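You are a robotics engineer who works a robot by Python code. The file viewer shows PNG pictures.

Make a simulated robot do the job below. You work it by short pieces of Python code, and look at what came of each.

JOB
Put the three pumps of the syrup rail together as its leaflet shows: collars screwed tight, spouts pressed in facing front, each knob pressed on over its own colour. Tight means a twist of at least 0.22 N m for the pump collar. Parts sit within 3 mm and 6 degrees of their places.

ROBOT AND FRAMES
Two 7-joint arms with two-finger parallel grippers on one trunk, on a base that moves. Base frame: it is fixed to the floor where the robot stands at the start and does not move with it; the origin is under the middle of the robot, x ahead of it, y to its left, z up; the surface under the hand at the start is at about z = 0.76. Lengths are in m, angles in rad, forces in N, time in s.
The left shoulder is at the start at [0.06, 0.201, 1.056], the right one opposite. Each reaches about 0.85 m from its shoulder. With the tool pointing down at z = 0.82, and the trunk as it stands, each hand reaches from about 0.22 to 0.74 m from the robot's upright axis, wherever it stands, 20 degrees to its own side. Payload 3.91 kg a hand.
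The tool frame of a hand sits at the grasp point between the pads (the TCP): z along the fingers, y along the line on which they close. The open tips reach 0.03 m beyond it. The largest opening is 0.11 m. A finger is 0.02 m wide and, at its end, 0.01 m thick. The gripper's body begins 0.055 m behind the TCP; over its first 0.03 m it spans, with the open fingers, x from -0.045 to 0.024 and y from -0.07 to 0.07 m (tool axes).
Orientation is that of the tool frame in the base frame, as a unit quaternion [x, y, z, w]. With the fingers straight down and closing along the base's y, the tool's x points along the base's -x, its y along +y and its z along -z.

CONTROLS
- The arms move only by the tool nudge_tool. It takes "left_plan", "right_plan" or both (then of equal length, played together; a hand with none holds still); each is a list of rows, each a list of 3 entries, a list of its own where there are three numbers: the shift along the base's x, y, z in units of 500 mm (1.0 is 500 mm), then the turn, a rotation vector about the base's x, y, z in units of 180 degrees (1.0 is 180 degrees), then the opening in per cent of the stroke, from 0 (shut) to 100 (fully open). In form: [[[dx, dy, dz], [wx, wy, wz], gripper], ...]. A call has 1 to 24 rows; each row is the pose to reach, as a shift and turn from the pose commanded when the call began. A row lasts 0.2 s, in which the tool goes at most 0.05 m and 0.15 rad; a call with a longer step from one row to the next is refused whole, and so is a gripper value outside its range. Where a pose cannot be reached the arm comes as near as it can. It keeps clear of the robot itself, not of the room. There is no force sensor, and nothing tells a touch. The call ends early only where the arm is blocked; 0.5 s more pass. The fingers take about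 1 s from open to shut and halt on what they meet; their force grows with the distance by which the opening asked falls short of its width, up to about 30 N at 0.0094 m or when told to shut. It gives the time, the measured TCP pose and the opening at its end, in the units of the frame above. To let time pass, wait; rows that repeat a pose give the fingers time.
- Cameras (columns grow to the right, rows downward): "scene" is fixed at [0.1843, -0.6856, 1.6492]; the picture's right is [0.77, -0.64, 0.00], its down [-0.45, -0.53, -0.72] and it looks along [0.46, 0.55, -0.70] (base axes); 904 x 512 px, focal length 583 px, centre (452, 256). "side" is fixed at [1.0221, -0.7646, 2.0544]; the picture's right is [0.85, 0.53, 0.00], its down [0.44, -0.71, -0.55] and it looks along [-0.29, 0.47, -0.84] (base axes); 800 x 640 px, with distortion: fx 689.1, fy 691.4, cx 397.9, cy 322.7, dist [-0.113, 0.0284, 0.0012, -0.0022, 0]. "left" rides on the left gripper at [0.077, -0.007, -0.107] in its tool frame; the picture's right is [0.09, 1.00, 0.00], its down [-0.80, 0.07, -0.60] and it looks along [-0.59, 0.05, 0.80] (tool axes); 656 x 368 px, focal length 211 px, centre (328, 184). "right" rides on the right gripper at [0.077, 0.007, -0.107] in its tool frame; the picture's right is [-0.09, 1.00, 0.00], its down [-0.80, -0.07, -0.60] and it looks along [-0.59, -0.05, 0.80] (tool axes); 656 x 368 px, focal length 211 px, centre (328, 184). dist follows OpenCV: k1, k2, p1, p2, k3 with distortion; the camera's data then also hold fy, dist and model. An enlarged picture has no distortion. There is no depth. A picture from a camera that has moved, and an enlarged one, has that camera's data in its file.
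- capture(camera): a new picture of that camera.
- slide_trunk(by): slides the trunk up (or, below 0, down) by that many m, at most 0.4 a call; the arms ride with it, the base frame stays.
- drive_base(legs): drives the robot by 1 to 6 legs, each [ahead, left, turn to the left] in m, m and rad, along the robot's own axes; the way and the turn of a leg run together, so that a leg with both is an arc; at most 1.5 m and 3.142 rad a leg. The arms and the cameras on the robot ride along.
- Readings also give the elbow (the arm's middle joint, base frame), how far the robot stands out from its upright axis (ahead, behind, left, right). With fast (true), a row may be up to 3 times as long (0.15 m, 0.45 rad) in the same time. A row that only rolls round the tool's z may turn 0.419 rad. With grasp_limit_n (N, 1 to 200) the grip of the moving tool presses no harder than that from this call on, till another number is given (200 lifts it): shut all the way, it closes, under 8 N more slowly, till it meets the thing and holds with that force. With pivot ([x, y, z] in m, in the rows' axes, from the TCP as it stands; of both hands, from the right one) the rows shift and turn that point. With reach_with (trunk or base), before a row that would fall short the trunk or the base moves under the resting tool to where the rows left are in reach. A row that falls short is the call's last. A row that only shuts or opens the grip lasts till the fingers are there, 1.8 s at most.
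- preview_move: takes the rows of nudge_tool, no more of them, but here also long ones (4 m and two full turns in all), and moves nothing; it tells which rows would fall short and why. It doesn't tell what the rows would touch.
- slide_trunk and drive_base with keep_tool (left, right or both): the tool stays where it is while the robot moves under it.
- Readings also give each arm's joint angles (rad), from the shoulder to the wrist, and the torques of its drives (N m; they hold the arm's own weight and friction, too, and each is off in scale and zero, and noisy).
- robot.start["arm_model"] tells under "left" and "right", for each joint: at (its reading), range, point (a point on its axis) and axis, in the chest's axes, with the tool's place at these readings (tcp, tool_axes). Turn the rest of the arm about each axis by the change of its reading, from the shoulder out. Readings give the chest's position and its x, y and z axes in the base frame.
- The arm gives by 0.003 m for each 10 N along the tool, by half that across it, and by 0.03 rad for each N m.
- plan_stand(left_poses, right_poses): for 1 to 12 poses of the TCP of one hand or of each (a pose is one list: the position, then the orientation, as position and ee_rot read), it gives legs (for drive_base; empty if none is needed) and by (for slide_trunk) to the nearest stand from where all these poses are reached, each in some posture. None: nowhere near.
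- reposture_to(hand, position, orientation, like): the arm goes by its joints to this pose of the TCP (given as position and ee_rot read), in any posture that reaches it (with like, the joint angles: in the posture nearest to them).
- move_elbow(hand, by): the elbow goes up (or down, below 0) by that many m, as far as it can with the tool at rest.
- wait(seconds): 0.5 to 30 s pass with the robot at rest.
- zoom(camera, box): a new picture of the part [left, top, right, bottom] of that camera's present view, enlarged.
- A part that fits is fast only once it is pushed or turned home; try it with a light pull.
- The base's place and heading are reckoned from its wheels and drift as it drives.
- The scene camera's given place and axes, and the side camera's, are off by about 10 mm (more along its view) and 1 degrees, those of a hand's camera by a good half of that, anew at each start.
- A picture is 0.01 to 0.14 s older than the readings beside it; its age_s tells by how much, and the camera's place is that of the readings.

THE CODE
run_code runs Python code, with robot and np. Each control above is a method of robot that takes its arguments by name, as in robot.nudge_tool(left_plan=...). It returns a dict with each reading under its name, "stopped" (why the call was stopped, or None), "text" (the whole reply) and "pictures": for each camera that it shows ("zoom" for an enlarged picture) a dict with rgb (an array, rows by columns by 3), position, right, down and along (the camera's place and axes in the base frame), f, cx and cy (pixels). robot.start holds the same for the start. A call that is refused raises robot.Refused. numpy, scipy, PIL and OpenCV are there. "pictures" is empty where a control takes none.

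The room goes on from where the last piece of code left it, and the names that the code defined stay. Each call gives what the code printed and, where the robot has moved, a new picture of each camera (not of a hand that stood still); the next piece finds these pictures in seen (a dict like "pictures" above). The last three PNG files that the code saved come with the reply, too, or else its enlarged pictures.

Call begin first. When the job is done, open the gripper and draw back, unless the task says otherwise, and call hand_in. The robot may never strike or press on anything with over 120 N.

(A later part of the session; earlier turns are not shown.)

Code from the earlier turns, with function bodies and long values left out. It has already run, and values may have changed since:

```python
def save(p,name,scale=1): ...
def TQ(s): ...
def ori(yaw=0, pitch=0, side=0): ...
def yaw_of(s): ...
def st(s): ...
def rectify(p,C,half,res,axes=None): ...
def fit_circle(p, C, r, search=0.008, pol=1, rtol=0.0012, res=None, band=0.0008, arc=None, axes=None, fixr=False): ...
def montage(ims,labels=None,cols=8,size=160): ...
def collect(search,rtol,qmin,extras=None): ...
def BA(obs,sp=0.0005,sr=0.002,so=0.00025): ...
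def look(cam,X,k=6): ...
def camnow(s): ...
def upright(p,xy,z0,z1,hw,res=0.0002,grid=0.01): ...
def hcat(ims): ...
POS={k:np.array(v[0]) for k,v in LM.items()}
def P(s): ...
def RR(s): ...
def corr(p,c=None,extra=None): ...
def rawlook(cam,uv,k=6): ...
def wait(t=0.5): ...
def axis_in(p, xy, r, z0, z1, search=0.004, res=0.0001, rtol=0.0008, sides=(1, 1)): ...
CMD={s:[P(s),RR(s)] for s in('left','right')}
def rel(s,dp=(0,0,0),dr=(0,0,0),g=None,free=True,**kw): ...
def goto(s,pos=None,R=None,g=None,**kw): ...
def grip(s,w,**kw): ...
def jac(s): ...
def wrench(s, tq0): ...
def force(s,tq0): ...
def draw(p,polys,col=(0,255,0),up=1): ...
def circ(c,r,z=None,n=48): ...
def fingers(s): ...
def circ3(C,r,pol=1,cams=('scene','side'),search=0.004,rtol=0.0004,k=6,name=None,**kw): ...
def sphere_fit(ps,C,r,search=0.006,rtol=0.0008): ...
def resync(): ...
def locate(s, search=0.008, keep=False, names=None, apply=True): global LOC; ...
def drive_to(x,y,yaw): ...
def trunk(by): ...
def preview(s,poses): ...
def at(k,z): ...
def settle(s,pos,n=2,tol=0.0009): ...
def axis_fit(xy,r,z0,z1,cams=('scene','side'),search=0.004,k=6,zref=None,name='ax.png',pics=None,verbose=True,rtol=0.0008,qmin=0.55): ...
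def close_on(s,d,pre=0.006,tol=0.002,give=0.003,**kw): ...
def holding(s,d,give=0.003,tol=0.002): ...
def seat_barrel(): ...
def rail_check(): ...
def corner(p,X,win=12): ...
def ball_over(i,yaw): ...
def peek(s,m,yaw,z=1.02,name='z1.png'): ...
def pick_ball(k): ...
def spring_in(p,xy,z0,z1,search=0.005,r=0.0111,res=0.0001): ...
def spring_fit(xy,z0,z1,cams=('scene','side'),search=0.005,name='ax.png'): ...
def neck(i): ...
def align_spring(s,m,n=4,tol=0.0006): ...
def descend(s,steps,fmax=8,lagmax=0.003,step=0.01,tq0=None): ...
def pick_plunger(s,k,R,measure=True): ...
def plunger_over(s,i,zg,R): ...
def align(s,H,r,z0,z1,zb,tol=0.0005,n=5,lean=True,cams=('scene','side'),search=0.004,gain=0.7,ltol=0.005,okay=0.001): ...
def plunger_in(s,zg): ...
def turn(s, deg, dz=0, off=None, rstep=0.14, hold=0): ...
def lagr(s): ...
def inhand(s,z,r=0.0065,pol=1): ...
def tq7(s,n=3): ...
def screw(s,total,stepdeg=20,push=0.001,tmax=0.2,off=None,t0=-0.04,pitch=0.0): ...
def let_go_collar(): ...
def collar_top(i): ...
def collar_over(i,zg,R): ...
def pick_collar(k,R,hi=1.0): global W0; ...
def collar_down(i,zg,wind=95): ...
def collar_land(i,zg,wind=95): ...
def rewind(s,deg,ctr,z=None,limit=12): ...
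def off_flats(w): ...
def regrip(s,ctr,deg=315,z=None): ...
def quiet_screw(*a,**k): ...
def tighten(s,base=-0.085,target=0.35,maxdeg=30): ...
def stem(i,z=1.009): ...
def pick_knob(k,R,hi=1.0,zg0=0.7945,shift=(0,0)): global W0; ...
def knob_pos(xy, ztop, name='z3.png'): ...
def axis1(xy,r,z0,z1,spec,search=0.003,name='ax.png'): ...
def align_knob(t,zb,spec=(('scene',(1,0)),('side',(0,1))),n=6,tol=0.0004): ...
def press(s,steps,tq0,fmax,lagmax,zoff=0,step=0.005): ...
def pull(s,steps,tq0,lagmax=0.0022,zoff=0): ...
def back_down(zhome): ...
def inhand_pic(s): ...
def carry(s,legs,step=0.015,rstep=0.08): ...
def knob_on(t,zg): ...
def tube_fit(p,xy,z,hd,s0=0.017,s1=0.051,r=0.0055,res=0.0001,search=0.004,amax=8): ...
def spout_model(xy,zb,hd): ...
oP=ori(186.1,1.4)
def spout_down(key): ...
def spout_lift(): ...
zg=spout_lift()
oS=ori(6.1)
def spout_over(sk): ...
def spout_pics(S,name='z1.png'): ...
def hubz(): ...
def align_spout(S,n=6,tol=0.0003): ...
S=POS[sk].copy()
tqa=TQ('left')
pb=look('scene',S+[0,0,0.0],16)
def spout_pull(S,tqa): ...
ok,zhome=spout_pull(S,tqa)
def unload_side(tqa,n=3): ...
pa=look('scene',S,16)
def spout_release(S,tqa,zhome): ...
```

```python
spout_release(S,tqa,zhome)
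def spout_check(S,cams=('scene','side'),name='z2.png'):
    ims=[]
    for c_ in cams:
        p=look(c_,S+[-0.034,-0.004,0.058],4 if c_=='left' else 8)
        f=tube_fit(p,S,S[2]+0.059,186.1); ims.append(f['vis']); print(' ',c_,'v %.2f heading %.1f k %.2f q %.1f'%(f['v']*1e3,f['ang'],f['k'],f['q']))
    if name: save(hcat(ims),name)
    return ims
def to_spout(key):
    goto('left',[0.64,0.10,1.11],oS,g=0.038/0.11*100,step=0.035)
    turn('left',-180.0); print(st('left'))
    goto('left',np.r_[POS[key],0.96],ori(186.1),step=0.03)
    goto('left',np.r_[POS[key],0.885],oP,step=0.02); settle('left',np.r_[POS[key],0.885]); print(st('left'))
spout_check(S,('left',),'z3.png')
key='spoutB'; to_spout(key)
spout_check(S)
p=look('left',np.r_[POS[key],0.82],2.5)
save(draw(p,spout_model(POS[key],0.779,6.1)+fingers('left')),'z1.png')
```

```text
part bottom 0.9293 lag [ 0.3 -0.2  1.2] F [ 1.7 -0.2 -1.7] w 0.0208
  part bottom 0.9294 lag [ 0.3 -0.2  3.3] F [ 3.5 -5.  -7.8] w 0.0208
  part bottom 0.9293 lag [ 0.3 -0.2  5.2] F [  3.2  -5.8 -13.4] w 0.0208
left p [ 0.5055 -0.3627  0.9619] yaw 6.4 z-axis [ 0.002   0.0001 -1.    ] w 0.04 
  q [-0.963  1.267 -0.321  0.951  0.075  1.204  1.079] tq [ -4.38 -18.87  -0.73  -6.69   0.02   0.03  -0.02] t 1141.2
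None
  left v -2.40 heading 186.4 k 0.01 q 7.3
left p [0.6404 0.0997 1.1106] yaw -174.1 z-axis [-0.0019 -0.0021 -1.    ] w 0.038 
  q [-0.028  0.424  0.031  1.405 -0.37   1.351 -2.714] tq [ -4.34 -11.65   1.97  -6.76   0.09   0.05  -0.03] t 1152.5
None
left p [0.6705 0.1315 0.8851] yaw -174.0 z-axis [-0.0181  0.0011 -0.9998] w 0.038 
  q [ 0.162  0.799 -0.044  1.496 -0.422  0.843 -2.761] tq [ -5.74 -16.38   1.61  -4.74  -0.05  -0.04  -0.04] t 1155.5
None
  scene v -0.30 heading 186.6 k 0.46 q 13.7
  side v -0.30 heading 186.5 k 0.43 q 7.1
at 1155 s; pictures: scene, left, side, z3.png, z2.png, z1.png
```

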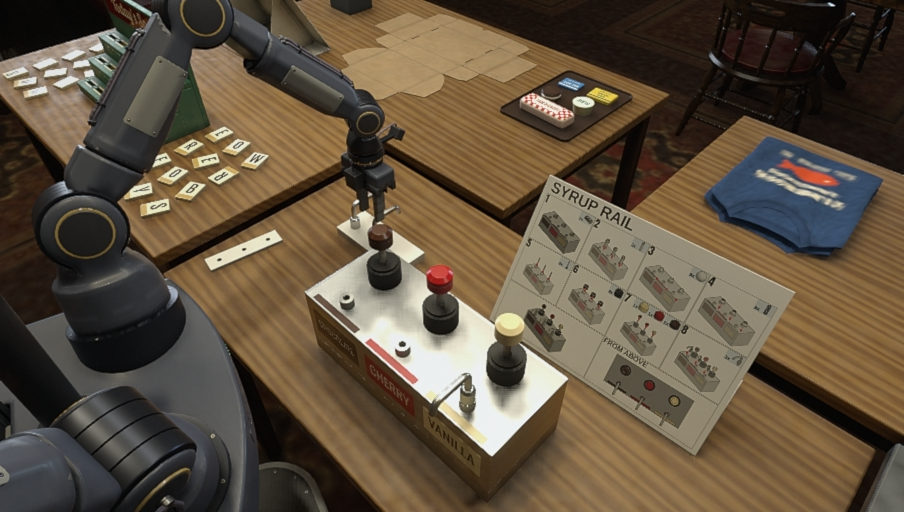

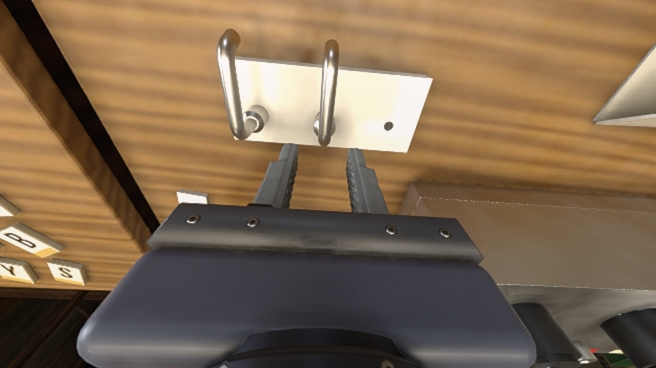

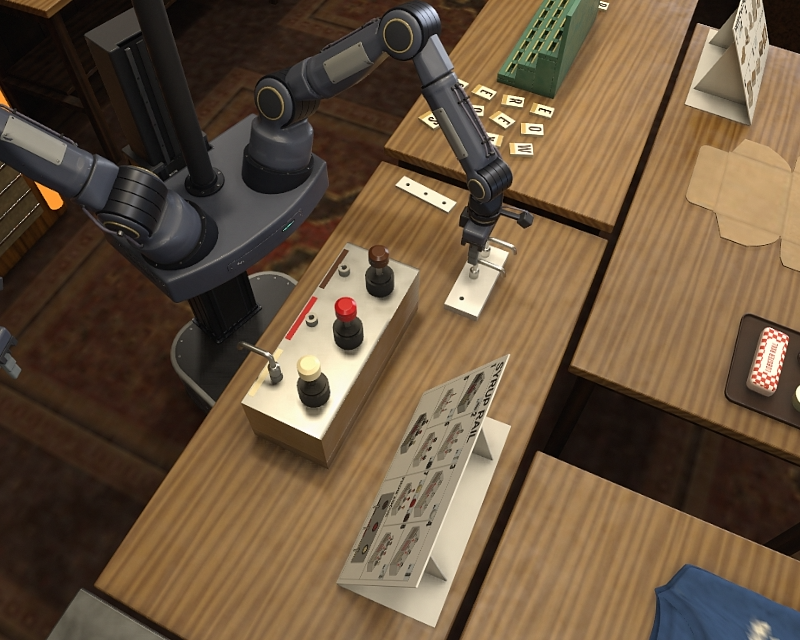

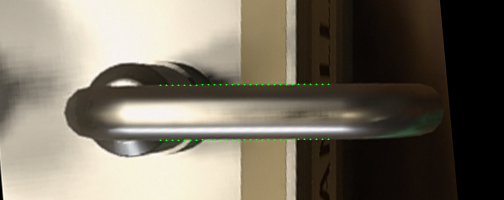

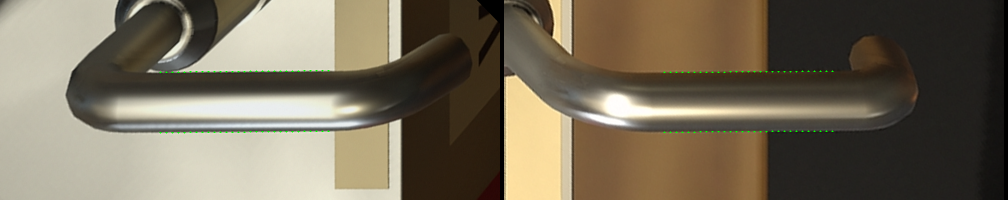

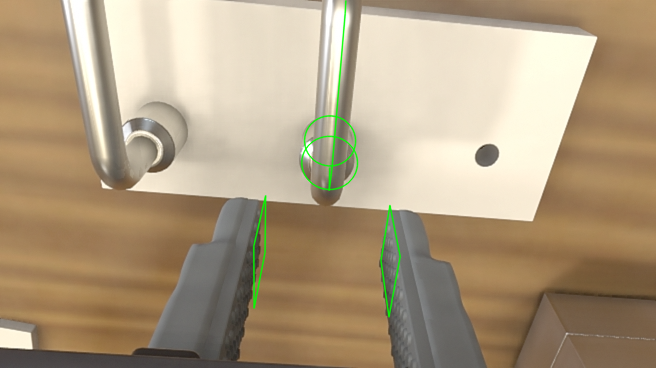

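```python
spout_down(key)
zg=spout_lift()
rel('left',[0,0,0.02],step=0.008); holding('left',0.022,0.0011)
sk='sock2'; S=POS[sk].copy(); spout_over(sk); spout_pics(S); print('hub bottom',hubz())
```

```text
left p [0.6708 0.1301 0.8153] yaw -174.0 z-axis [-0.0239 -0.0032 -0.9997] w 0.038 
  q [ 0.202  0.955 -0.054  1.466 -0.454  0.717 -2.74 ] tq [ -5.62 -16.97   1.4   -4.49  -0.03  -0.06  -0.01] t 1160.4
None
grip width 0.0208 at [0.6695 0.1308 0.8147]
F after grip [ 0.6 -0.4 -1. ]
  part bottom 0.7826 lag [-0.1 -0.1  0.1] F [-2.5 -0.2  2.7] w 0.0208
  part bottom 0.7837 lag [-0.2 -0.1 -0.8] F [-0.3 -0.6  1.1] w 0.0208
  part bottom 0.7884 lag [1.4 1.  0.9] F [-0.8 -0.7  0.5] w 0.0208
  part bottom 0.7906 lag [-1.3  0.4 -0.9] F [-0.6  0.4  1.5] w 0.0208
  part bottom 0.7971 lag [ 0.4 -0.4  0.6] F [-0.6 -0.2  0.9] w 0.0208
  part bottom 0.8029 lag [-1.  -1.5 -0.6] F [ 1.8 -0.5 -1.9] w 0.0208
  part bottom 0.8126 lag [ 0.1 -0.1 -0.9] F [ 2.  -0.8 -2.1] w 0.0208
  at [0.6701 0.131  0.9998] w 0.0208 q6 1.08
  at [0.6403 0.099  1.11  ] w 0.0208 q6 1.34
left p [0.6392 0.1    1.1108] yaw 6.1 z-axis [-0.0003  0.006  -1.    ] w 0.0208 
  q [-0.428  0.468 -0.55   1.414 -0.122  1.297  0.25 ] tq [ -4.72 -10.82   0.38  -6.79  -0.03  -0.02  -0.05] t 1178.7
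None
every row is in reach
  at [ 0.479  -0.228   1.1105] w 0.0208 q6 1.31
  at [ 0.4876 -0.2288  1.0002] w 0.0208 q6 1.00
left p [ 0.4891 -0.2288  0.9904] yaw 6.1 z-axis [-0.002  -0.0001 -1.    ] w 0.0208 
  q [-0.948  0.88  -0.344  1.536 -0.003  0.984  0.981] tq [ -3.69 -14.81  -0.41  -6.34   0.02   0.08  -0.06] t 1187.2
None
hub bottom 0.9567
at 1187 s; pictures: scene, left, side, z2.png, z1.png
```

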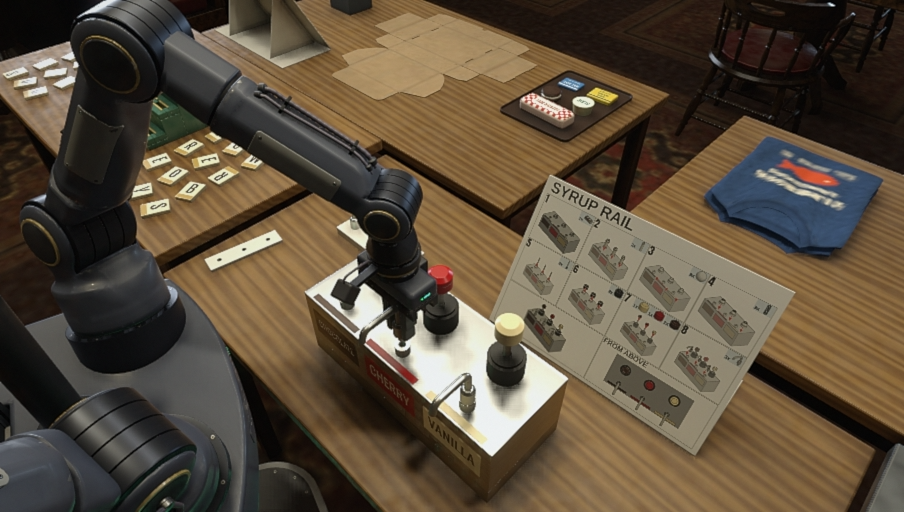

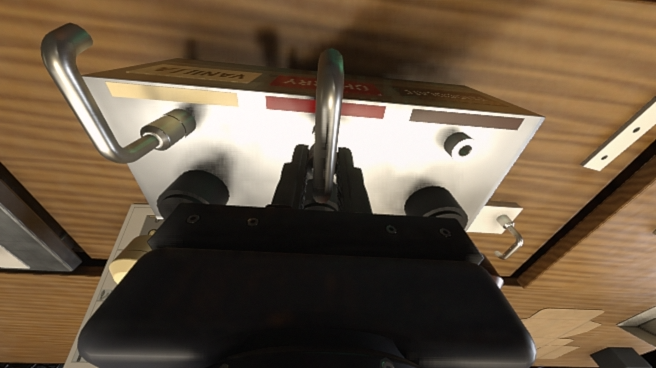

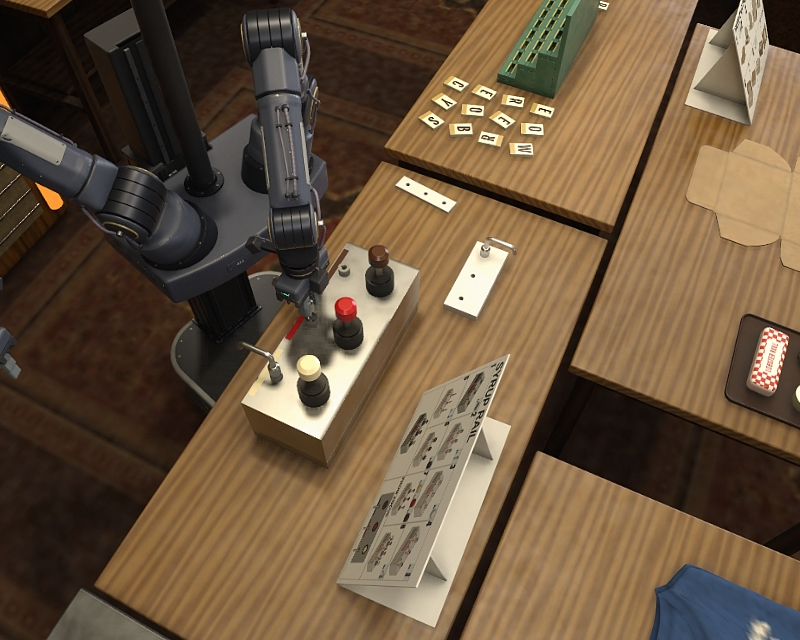

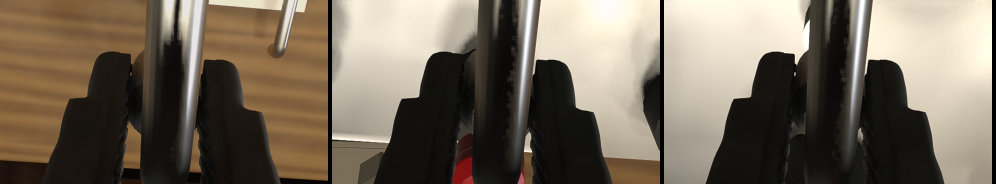

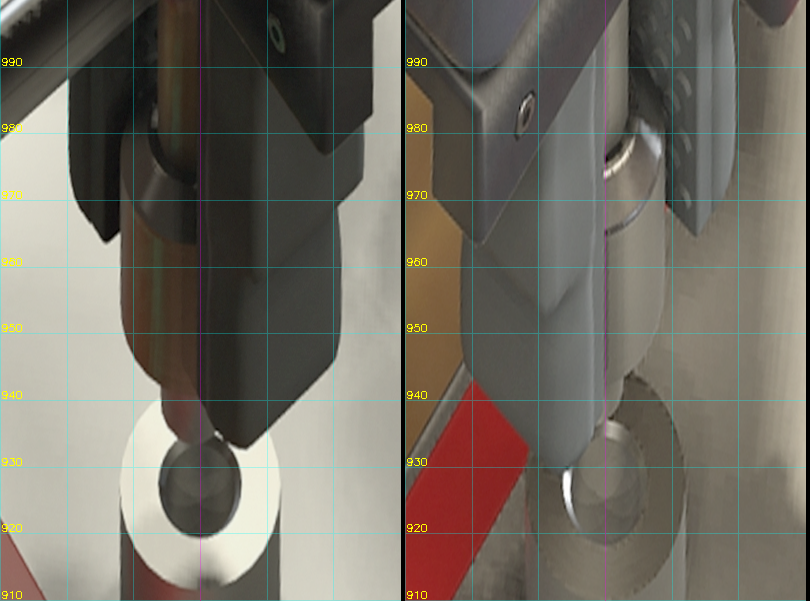

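```python
def spout_in(S):
    align_spout(S,n=3,tol=0.0006)
    rel('left',[0,0,0.948-hubz()],step=0.005,free=False)
    assert align_spout(S)
    zb=hubz(); f=tube_fit(look('left',S+[-0.034,-0.004,zb+0.058-S[2]],2),S,zb+0.058,186.1,s0=0.025); print('heading',f['ang'],'yaw',yaw_of('left')); assert abs(f['ang']-186.1)<1.2
    descend('left',[0.002]); tqa=TQ('left')
    press('left',[0.002]*12,tqa,9,0.003,zoff=zg-0.781)
    assert hubz()<0.934,'stopped early'
    press('left',[0.002]*6,tqa,21,0.012,zoff=zg-0.781)
    return tqa
tqa=spout_in(S)
pa=look('scene',S,16)
ok,zhome=spout_pull(S,tqa); print(ok); unload_side(tqa,4)
save(hcat([upright(p,S,0.895,0.95,0.02,res=0.0001) for p in(pa,look('scene',S,16))]),'z1.png')
```

```text
axis1 off [-1.86 -1.07] du -1.02 q0.95 du -2.08 q1.00
 axis1 off [-0.51 -0.04] du -0.41 q0.95 du -0.39 q0.97
 axis1 off [-0.38  0.7 ] du -0.70 q0.94 du 0.22 q0.95
 axis1 off [-0.54  0.27] du -0.60 q0.95 du -0.19 q1.00
 axis1 off [-0.53  0.28] du -0.60 q0.95 du -0.18 q1.00
 axis1 off [ 0.08 -0.81] du 0.50 q0.94 du -0.51 q0.86
 axis1 off [-0.02  0.34] du -0.20 q0.94 du 0.23 q1.00
heading 187.09999999999997 yaw 6.135367249589763
  z 0.9803 cmd 0.9807 lag [-0.3  0.5 -0.4] dF [ 1.4 -1.9 -2. ] w 0.0208
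  part bottom 0.9449 lag [-1.8 -0.6 -0.1] F [-0.7  1.2  0.1] w 0.0208
  part bottom 0.9432 lag [-1.2 -1.   0.2] F [-1.6  2.2  1.5] w 0.0208
  part bottom 0.9410 lag [-0.5  0.1 -0. ] F [-0.5  1.8 -0.7] w 0.0208
  part bottom 0.9393 lag [0.1 0.3 0.3] F [-0.5  2.4  0.7] w 0.0208
  part bottom 0.9372 lag [-0.  -0.8  0.2] F [-1.1  1.3  0.7] w 0.0208
  part bottom 0.9354 lag [ 0.2 -0.3  0.4] F [-0.9  1.8  0.8] w 0.0208
  part bottom 0.9337 lag [ 0.3 -1.2  0.7] F [-0.8  0.9  0.4] w 0.0208
  part bottom 0.9315 lag [-1.3 -0.   0.5] F [-1.3  1.1  1.1] w 0.0208
  part bottom 0.9288 lag [-0.3 -0.7 -0.2] F [-1.   0.8  1.8] w 0.0208
  part bottom 0.9271 lag [-0.4 -0.1  0.1] F [-0.6  2.3  1.3] w 0.0208
  part bottom 0.9272 lag [-0.7 -0.1  2.2] F [-0.7 -1.2 -6.8] w 0.0208
  part bottom 0.9272 lag [-0.7 -0.1  4.2] F [  1.5  -0.6 -11.7] w 0.0208
  part bottom 0.9272 lag [-0.7 -0.   6.2] F [  1.8  -1.4 -16.6] w 0.0208
  part bottom 0.9272 lag [-0.7 -0.   8.2] F [  1.6  -1.8 -20.9] w 0.0208
  part bottom 0.9275 lag [-2.1 -0.1 10.5] F [  0.4  -1.3 -21.5] w 0.021
home 0.9274 F [-1.1  4.2  7.3]
  part bottom 0.9274 lag [-2.1 -0.1 -1.1] F [-0.7  5.  10.1] w 0.021
  part bottom 0.9274 lag [-2.1 -0.1 -2.1] F [-0.8  5.4 12.8] w 0.021
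  part bottom 0.9299 lag [-0.   0.5 -0.6] F [-0.5  0.9  0.9] w 0.021
  part bottom 0.9314 lag [-0.1  0.4 -0.1] F [0.  2.8 3. ] w 0.021
  part bottom 0.9315 lag [-0.1  0.3 -1. ] F [-0.5  0.2  0.7] w 0.021
  part bottom 0.9338 lag [-0.9 -1.2  0.3] F [-0.7  0.8  2.2] w 0.021
False
  lag [-0.9 -1.2  0.3] F [-0.7  0.8  2.2] hub 0.9338
at 1201 s; pictures: scene, left, side, ax.png, z1.png
```

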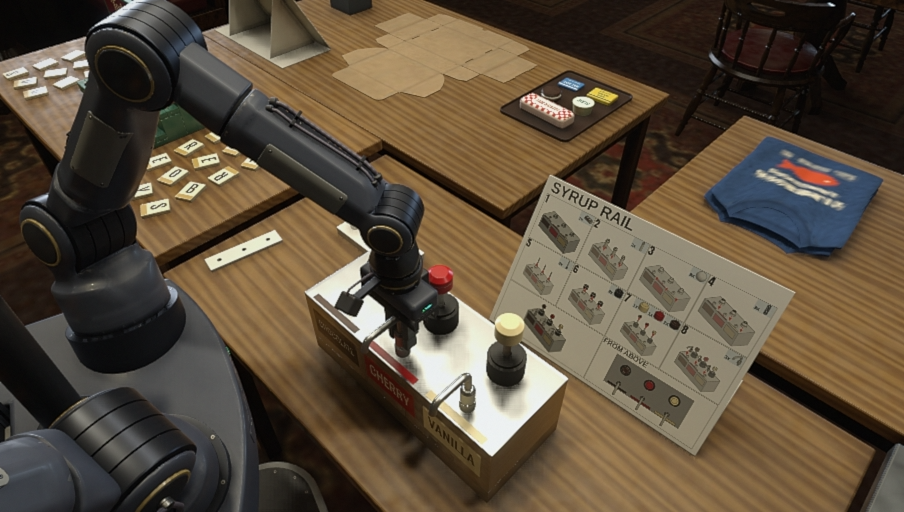

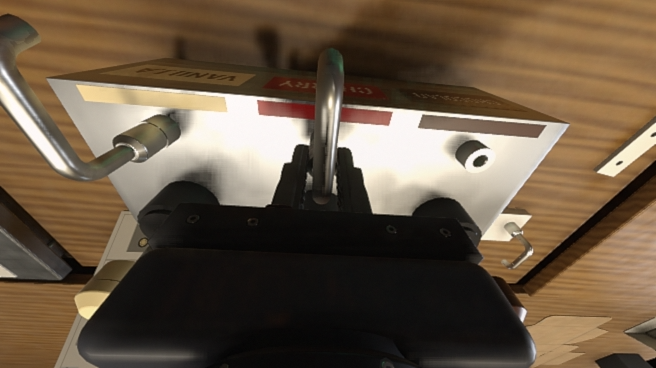

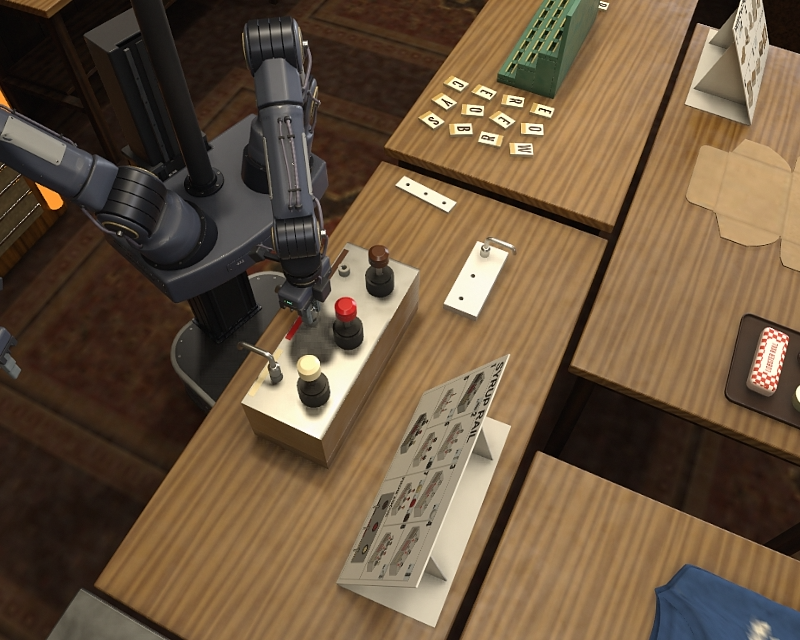

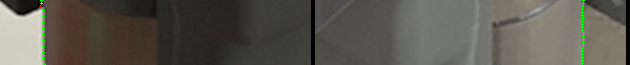

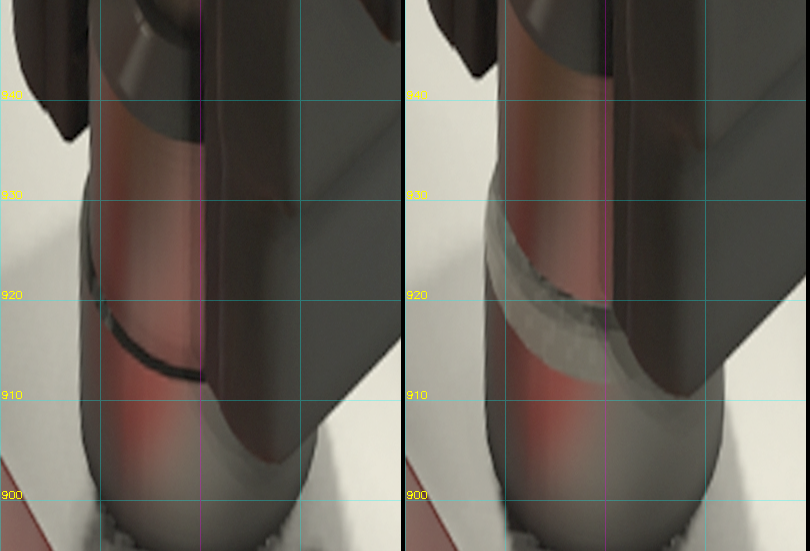

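```python
turn('left',-0.9)
zb=hubz(); f=tube_fit(look('left',S+[-0.034,-0.004,zb+0.058-S[2]],2),S,zb+0.058,186.1,s0=0.025); print('heading',f['ang'],'yaw',yaw_of('left'))
press('left',[0.002]*6,tqa,9,0.003,zoff=zg-0.781)
press('left',[0.002]*6,tqa,19,0.010,zoff=zg-0.781)
def spout_pull(S,tqa,fpull=5.0):
    zhome=P('left')[2]
    rel('left',[0,0,zhome-0.004-CMD['left'][0][2]],step=0.004,free=False)
    ok=False
    for i in range(9):
        F=force('left',tqa); print('  hub %.4f lag'%hubz(),np.round((P('left')-CMD['left'][0])*1e3,1),'F',np.round(F,1))
        if F[2]>fpull: ok=True; break
        if P('left')[2]>zhome+0.002: break
        rel('left',[0,0,0.001],step=0.004,free=False)
    return ok,zhome
pa=look('scene',S,16)
ok,zhome=spout_pull(S,tqa); print(ok); unload_side(tqa,3)
save(hcat([upright(p,S,0.895,0.95,0.02,res=0.0001) for p in(pa,look('scene',S,16))]),'z1.png')
```

```text
heading 186.09999999999997 yaw 5.105752756598531
  part bottom 0.9323 lag [-0.  -0.8  0.8] F [-1.4  1.5  1.5] w 0.021
  part bottom 0.9288 lag [-0.  -1.3 -0.7] F [-1.2  0.6  1.2] w 0.021
  part bottom 0.9273 lag [ 0.1 -1.6 -0.2] F [-1.3  0.8  1.4] w 0.021
  part bottom 0.9262 lag [0.1 0.3 0.7] F [ 1.   0.4 -1.5] w 0.021
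  part bottom 0.9262 lag [0.1 0.3 2.7] F [ 1.3  0.2 -7.2] w 0.021
  part bottom 0.9262 lag [0.1 0.3 4.7] F [  1.7  -0.7 -12. ] w 0.021
  part bottom 0.9262 lag [0.1 0.3 6.7] F [  1.4  -1.  -16.4] w 0.021
  part bottom 0.9262 lag [0.1 0.3 8.7] F [  1.6  -2.  -21.2] w 0.021
  hub 0.9262 lag [0.1 0.3 4. ] F [-1.2  1.9 -7. ]
  hub 0.9262 lag [0.1 0.3 3. ] F [-1.1  2.2 -4.9]
  hub 0.9262 lag [0.1 0.3 2. ] F [-1.4  3.  -2.1]
  hub 0.9262 lag [0.1 0.3 1. ] F [-1.4  3.3  0.2]
  hub 0.9262 lag [0.1 0.3 0. ] F [-1.4  4.1  2.4]
  hub 0.9262 lag [ 0.1  0.3 -1. ] F [-1.3  4.3  4.4]
  hub 0.9262 lag [ 0.1  0.3 -2. ] F [-1.1  4.9  7.3]
True
  lag [ 0.1  0.3 -2. ] F [-1.1  4.9  7.3] hub 0.9262
  lag [-0.2  1.2 -2. ] F [ 2.2 -1.3  6.5] hub 0.9262
  lag [ 0.3  1.  -2. ] F [-2.2  2.1  6.6] hub 0.9262
at 1209 s; pictures: scene, left, side, z1.png
```

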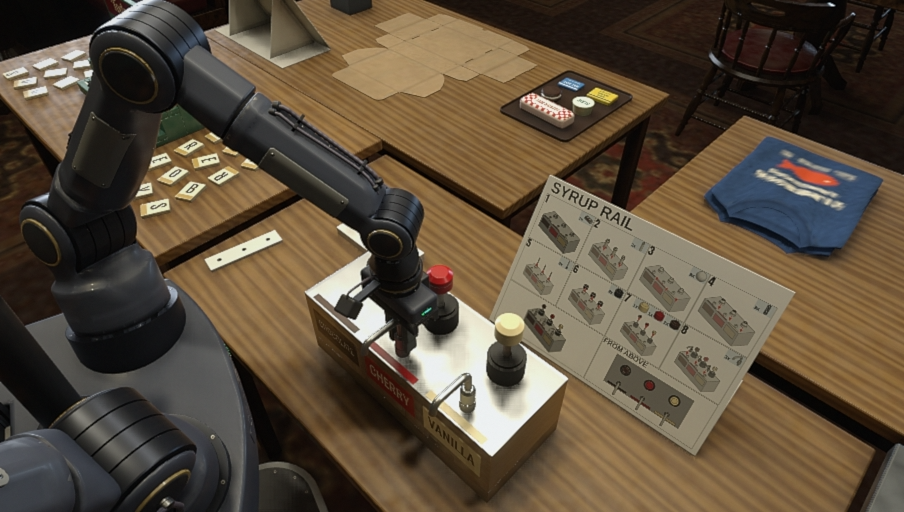

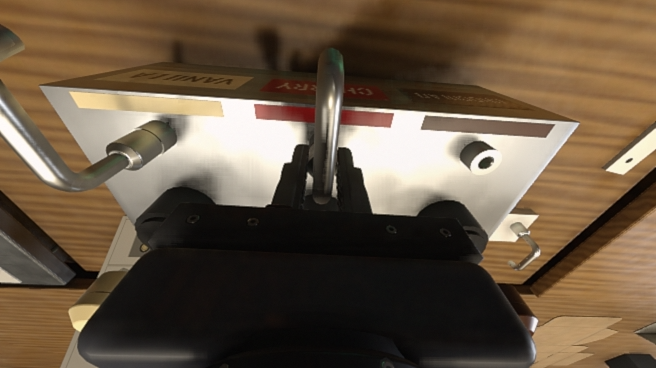

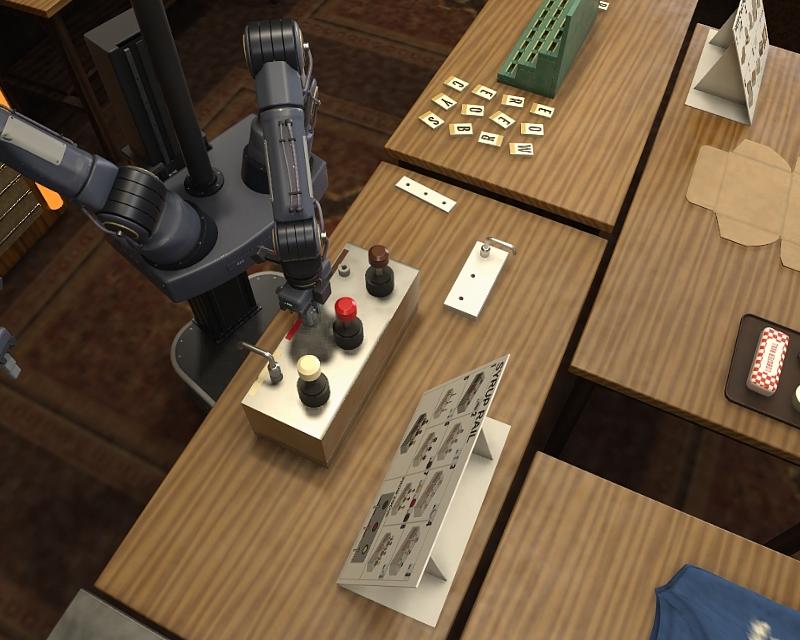

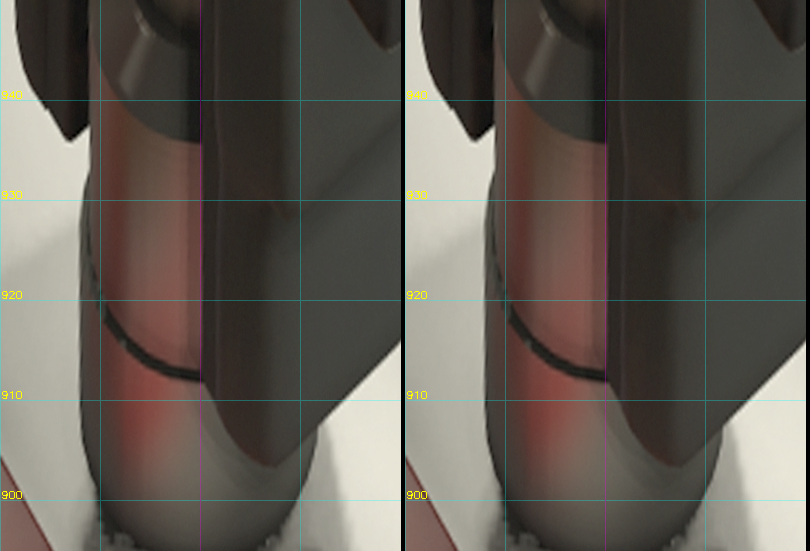

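```python
spout_release(S,tqa,zhome)
spout_check(S,('left',),'z3.png')
key='spoutA'; to_spout(key)
spout_check(S)
p=look('left',np.r_[POS[key],0.82],2.5)
save(draw(p,spout_model(POS[key],0.781,6.1)+fingers('left')),'z1.png')
preview('left',[(np.r_[POS[key],0.815],oP)])
```

```text
part bottom 0.9262 lag [0.3 1.  2. ] F [ 0.4 -3.3 -6.9] w 0.021
  part bottom 0.9262 lag [0.3 1.  4. ] F [  0.8  -4.2 -11.4] w 0.021
  part bottom 0.9262 lag [0.3 1.  6. ] F [  0.5  -4.4 -13.4] w 0.021
left p [ 0.4905 -0.228   0.9589] yaw 5.0 z-axis [-0.0041  0.0018 -1.    ] w 0.0399 
  q [-0.92   0.934 -0.33   1.559 -0.003  0.906  0.962] tq [ -3.89 -14.7   -0.43  -5.45   0.02   0.02  -0.02] t 1212.5
None
  left v -0.00 heading 185.6 k 0.01 q 7.2
left p [0.6393 0.1001 1.111 ] yaw -173.7 z-axis [-0.0021  0.0019 -1.    ] w 0.038 
  q [-0.033  0.424  0.023  1.41  -0.368  1.346 -2.707] tq [ -4.23 -12.04   1.93  -6.35  -0.02  -0.01   0.01] t 1224.0
None
left p [0.6619 0.2001 0.8851] yaw -173.9 z-axis [-0.0219 -0.0032 -0.9998] w 0.038 
  q [ 0.325  0.75  -0.007  1.499 -0.442  0.848 -2.89 ] tq [ -5.02 -15.65   1.71  -4.92  -0.02  -0.07   0.01] t 1228.6
None
  scene v -1.30 heading 185.7 k 0.67 q 13.2
  side v -1.10 heading 185.4 k 0.55 q 6.3
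every row is in reach
at 1229 s; pictures: scene, left, side, z3.png, z2.png, z1.png
```

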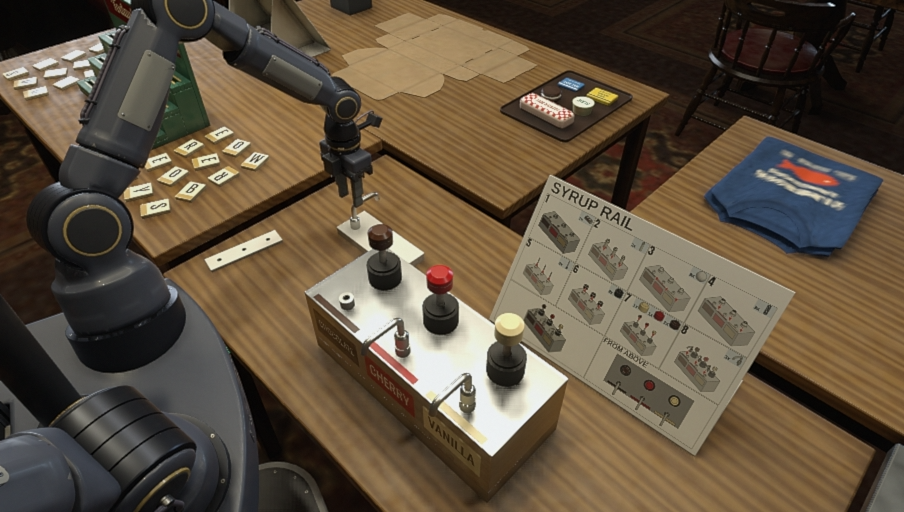

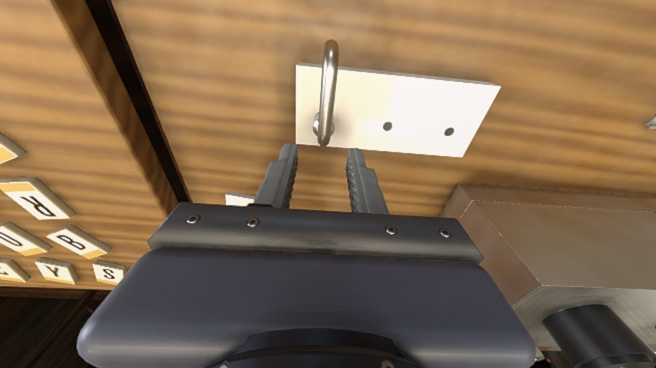

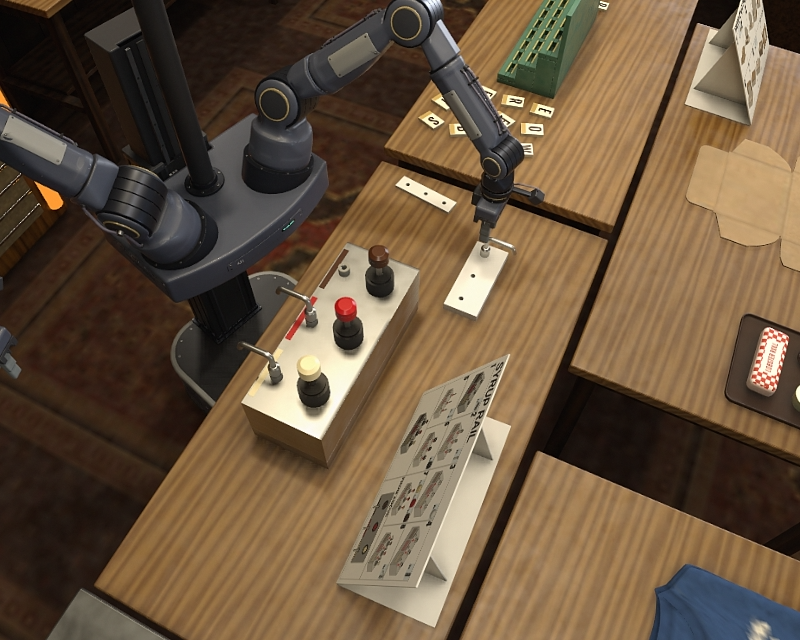

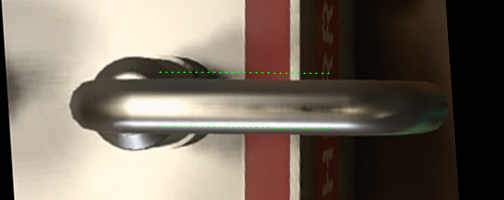

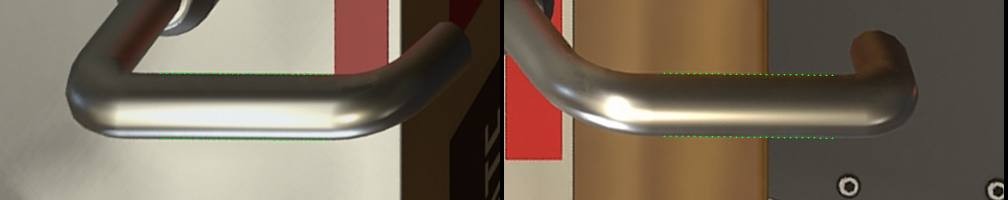

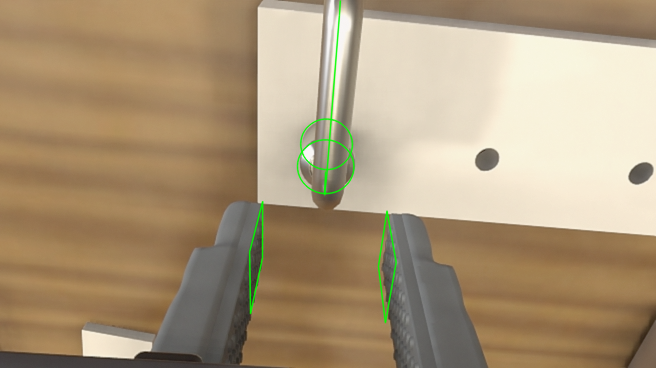

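```python
spout_down(key)
zg=spout_lift()
rel('left',[0,0,0.02],step=0.008); holding('left',0.022,0.0011)
sk='sock1'; S=POS[sk].copy(); spout_over(sk); spout_pics(S); print('hub bottom',hubz())
```

```text
left p [0.6641 0.2    0.8141] yaw -173.9 z-axis [-0.0219 -0.0032 -0.9998] w 0.038 
  q [ 0.398  0.904  0.031  1.466 -0.539  0.735 -2.831] tq [ -5.23 -16.98   1.73  -4.39  -0.06  -0.07   0.  ] t 1232.5
None
grip width 0.021 at [0.6644 0.1997 0.814 ]
F after grip [-1.9  0.3  3.2]
  part bottom 0.7824 lag [-0.3  0.4 -0.6] F [-1.2 -0.5  2.3] w 0.021
  part bottom 0.7839 lag [ 0.4 -0.4 -1.1] F [-2.2 -1.1  3.1] w 0.021
  part bottom 0.7882 lag [-0.5  0.7  0.2] F [-1.  -0.6  1.8] w 0.021
  part bottom 0.7910 lag [-0.2  0.6 -1. ] F [-0.6 -0.6  1.2] w 0.021
  part bottom 0.7963 lag [ 0.2  0.3 -0.7] F [ 1.  -0.4 -0.1] w 0.021
  part bottom 0.8033 lag [ 0.7  0.3 -0.7] F [-0.9 -0.2  1.5] w 0.021
  part bottom 0.8147 lag [0.3 0.4 0.7] F [ 1.9 -0.7 -1.5] w 0.021
  at [0.6627 0.2013 1.0005] w 0.021 q6 1.11
  at [0.64   0.1    1.1095] w 0.021 q6 1.37
left p [0.6397 0.0994 1.1113] yaw 6.1 z-axis [-0.0002  0.004  -1.    ] w 0.021 
  q [-0.305  0.443 -0.365  1.41  -0.208  1.311  0.316] tq [ -4.52 -11.43   0.95  -6.73   0.01  -0.03  -0.03] t 1251.3
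None
every row is in reach
  at [ 0.4654 -0.0939  1.11  ] w 0.021 q6 1.22
  at [ 0.4706 -0.0938  0.9996] w 0.021 q6 0.87
left p [ 0.4752 -0.094   0.9894] yaw 6.1 z-axis [-0.0002  0.004  -1.    ] w 0.021 
  q [-0.71   0.562 -0.215  1.944 -0.258  0.841  0.995] tq [ -3.56 -10.31   0.61  -5.15  -0.05  -0.06   0.  ] t 1258.0
None
hub bottom 0.9564
at 1258 s; pictures: scene, left, side, z2.png, z1.png
```

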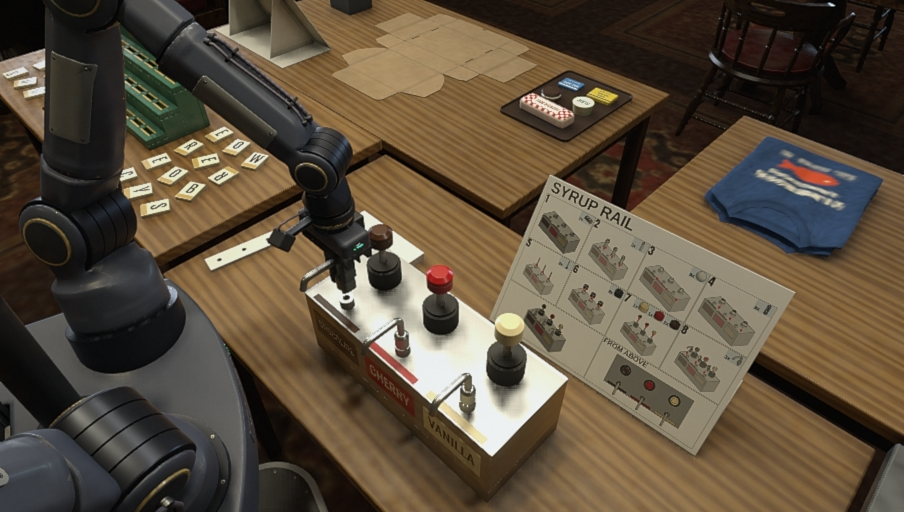

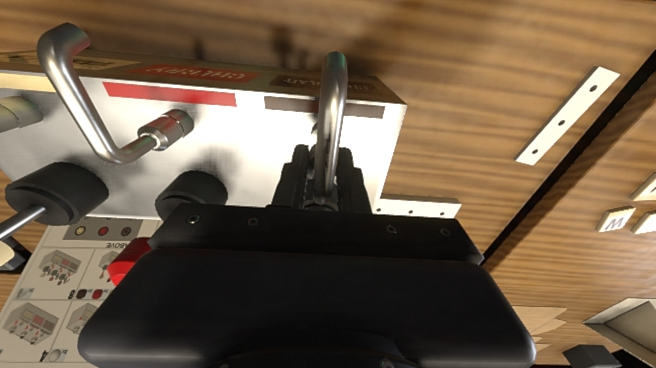

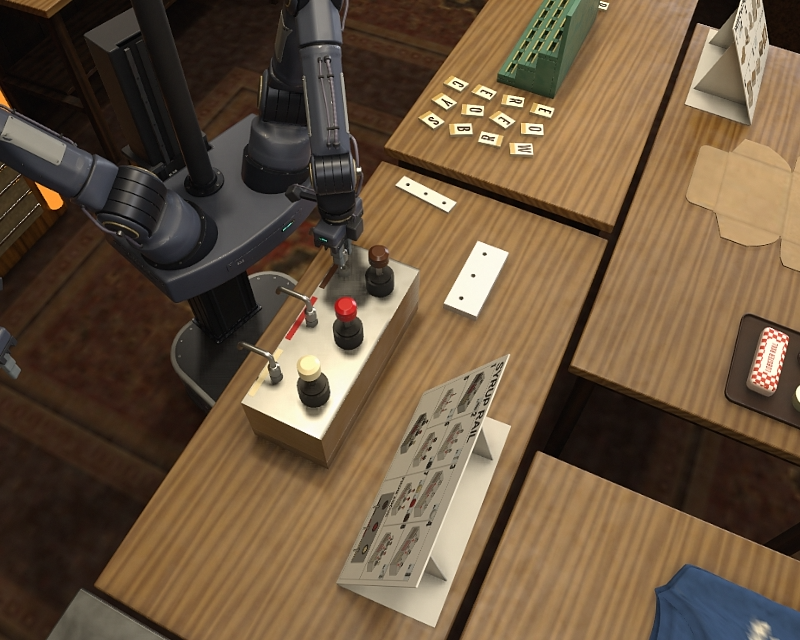

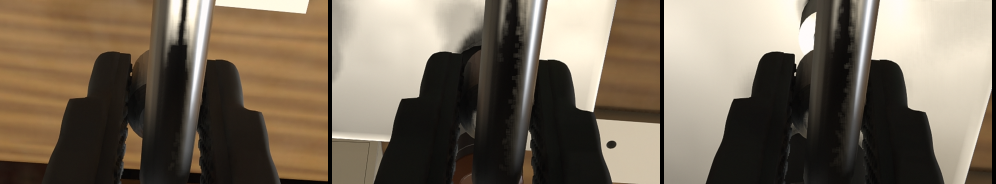

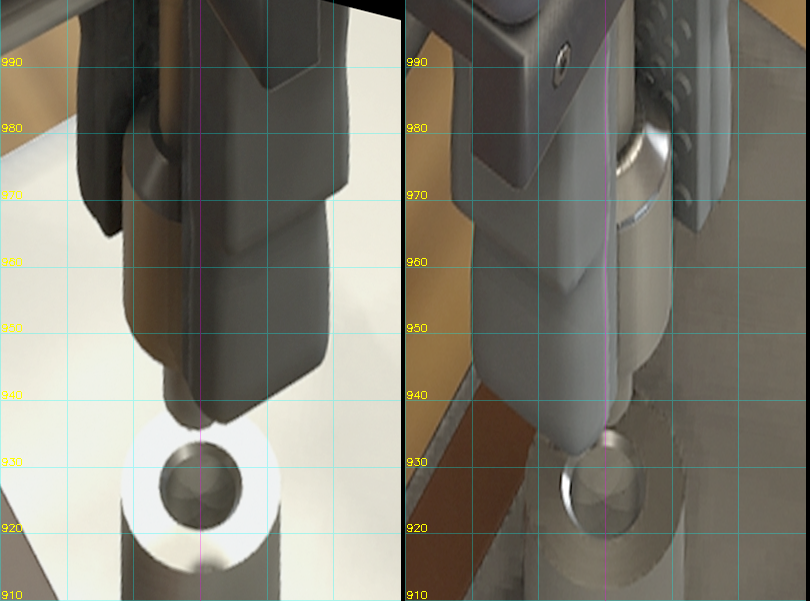

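```python
def inhand_heading(S):
    zb=hubz(); ims=[];out=[]
    for c_ in('left','scene'):
        f=tube_fit(look(c_,S+[-0.034,-0.004,zb+0.058-S[2]],2 if c_=='left' else 8),S,zb+0.058,186.1,s0=0.025); out.append(f['ang']); ims.append(f['vis']); print(' ',c_,'heading %.1f v %.2f q %.1f'%(f['ang'],f['v']*1e3,f['q']))
    save(hcat(ims),'z2.png'); return out
align_spout(S,n=3,tol=0.0006)
h=inhand_heading(S)
if abs(h[0]-186.3)>0.5 and abs(h[0]-186.3)<5:
    turn('left',186.3-h[0]); h=inhand_heading(S)
print(st('left'))
```

```text
axis1 off [-0.87 -0.44] du -0.61 q0.94 du -0.95 q1.00
 axis1 off [-1.03 -0.31] du -0.81 q0.95 du -1.00 q1.00
 axis1 off [-0.12  0.46] du -0.30 q0.92 du 0.20 q1.00
  left heading 185.2 v -1.70 q 8.1
  scene heading 185.3 v -2.90 q 8.5
  left heading 186.1 v -0.70 q 8.7
  scene heading 186.4 v -1.80 q 8.2
left p [ 0.4768 -0.0935  0.989 ] yaw 7.1 z-axis [-0.0005  0.008  -1.    ] w 0.021 
  q [-0.712  0.562 -0.22   1.943 -0.257  0.843  1.011] tq [-4.01 -9.91  0.89 -5.63  0.06  0.13  0.03] t 1259.6
None
at 1260 s; pictures: scene, side, ax.png, z2.png
```

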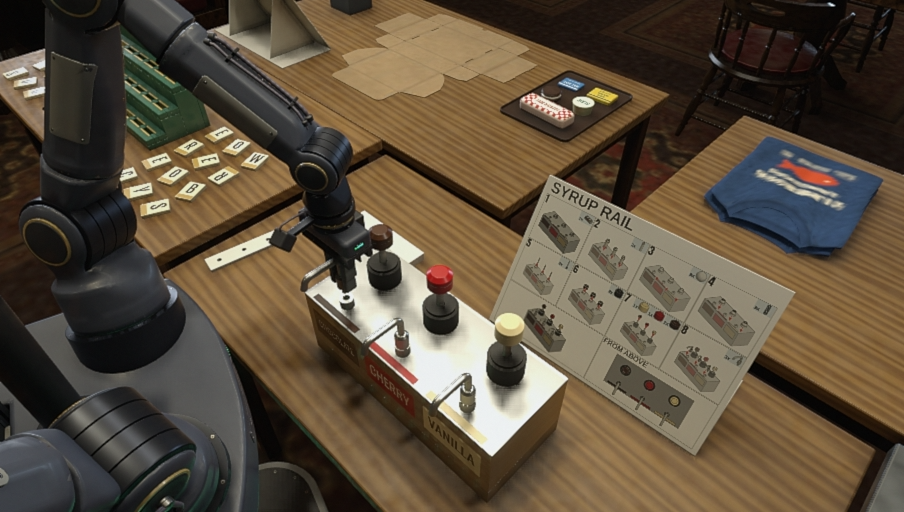

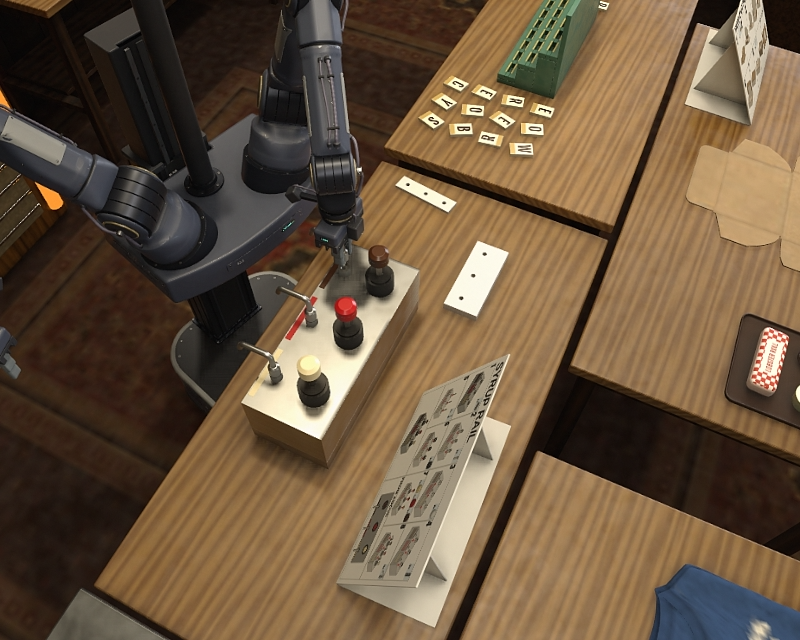

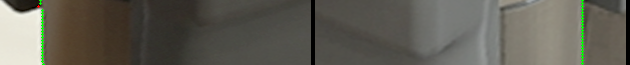

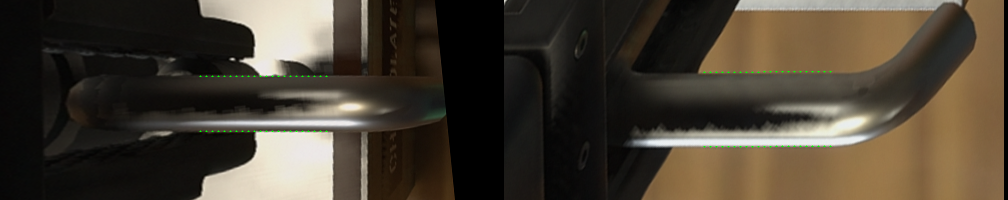

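```python
tqa=spout_in(S)
pa=look('scene',S,16)
ok,zhome=spout_pull(S,tqa); print(ok); unload_side(tqa,3)
save(hcat([upright(p,S,0.895,0.95,0.02,res=0.0001) for p in(pa,look('scene',S,16))]),'z1.png')
```

```text
axis1 off [-0.07  0.09] du -0.11 q0.94 du 0.00 q1.00
 axis1 off [ 0.5  -0.09] du 0.49 q0.97 du 0.33 q1.00
 axis1 off [ 0.18 -0.47] du 0.35 q0.92 du -0.16 q1.00
 axis1 off [-0.31  0.3 ] du -0.41 q0.95 du -0.06 q1.00
 axis1 off [-0.26  0.24] du -0.33 q0.88 du -0.04 q1.00
heading 186.09999999999997 yaw 7.0569584670381245
  z 0.9806 cmd 0.9799 lag [1.7 1.4 0.7] dF [-1.5  1.7  2.1] w 0.021
  part bottom 0.9445 lag [ 0.6  0.5 -0.4] F [-0.3  0.3  1.8] w 0.021
  part bottom 0.9435 lag [ 1.6 -0.   0.6] F [ 0.1 -0.1 -0.3] w 0.021
  part bottom 0.9415 lag [0.5 0.2 0.6] F [ 0.9 -0.  -1.1] w 0.021
  part bottom 0.9394 lag [ 0.5 -0.5  0.5] F [ 0.9  0.8 -0.3] w 0.021
  part bottom 0.9366 lag [-0.6  1.  -0.3] F [ 0.7  1.6 -0.4] w 0.021
  part bottom 0.9354 lag [ 0.2 -0.   0.5] F [ 0.4  0.5 -1.3] w 0.021
  part bottom 0.9337 lag [0.6 0.5 0.8] F [ 0.5  1.6 -0.2] w 0.021
  part bottom 0.9319 lag [ 0.9 -1.   1. ] F [0.6 1.9 0.1] w 0.021
  part bottom 0.9286 lag [ 0.8 -0.2 -0.3] F [-0.6  0.2  0.7] w 0.021
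  part bottom 0.9284 lag [ 1.1 -0.4  1.5] F [ 0.8  0.5 -1.9] w 0.021
  part bottom 0.9284 lag [ 1.1 -0.4  3.5] F [  1.9  -0.9 -11.9] w 0.021
  part bottom 0.9284 lag [ 1.1 -0.4  5.5] F [  1.8  -1.2 -14.4] w 0.021
  part bottom 0.9284 lag [ 1.1 -0.4  7.5] F [  2.2  -2.  -20.8] w 0.021
  part bottom 0.9278 lag [ 0.6 -0.5  8.9] F [  0.1  -1.4 -21.3] w 0.0209
  hub 0.9276 lag [ 0.6 -0.5  3.8] F [-0.9  1.1 -5.6]
  hub 0.9276 lag [ 0.6 -0.5  2.8] F [-1.1  1.8 -2.4]
  hub 0.9276 lag [ 0.6 -0.5  1.8] F [-1.1  3.1  3. ]
  hub 0.9276 lag [ 0.6 -0.5  0.8] F [ 1.4  1.4 -1.9]
  hub 0.9276 lag [ 0.6 -0.5 -0.2] F [-0.5  3.9  8.1]
True
  lag [ 0.6 -0.5 -0.2] F [-0.5  3.9  8.1] hub 0.9276
  lag [ 0.5  0.2 -0.2] F [-1.  -0.1  4. ] hub 0.9276
at 1272 s; pictures: scene, left, side, ax.png, z1.png
```

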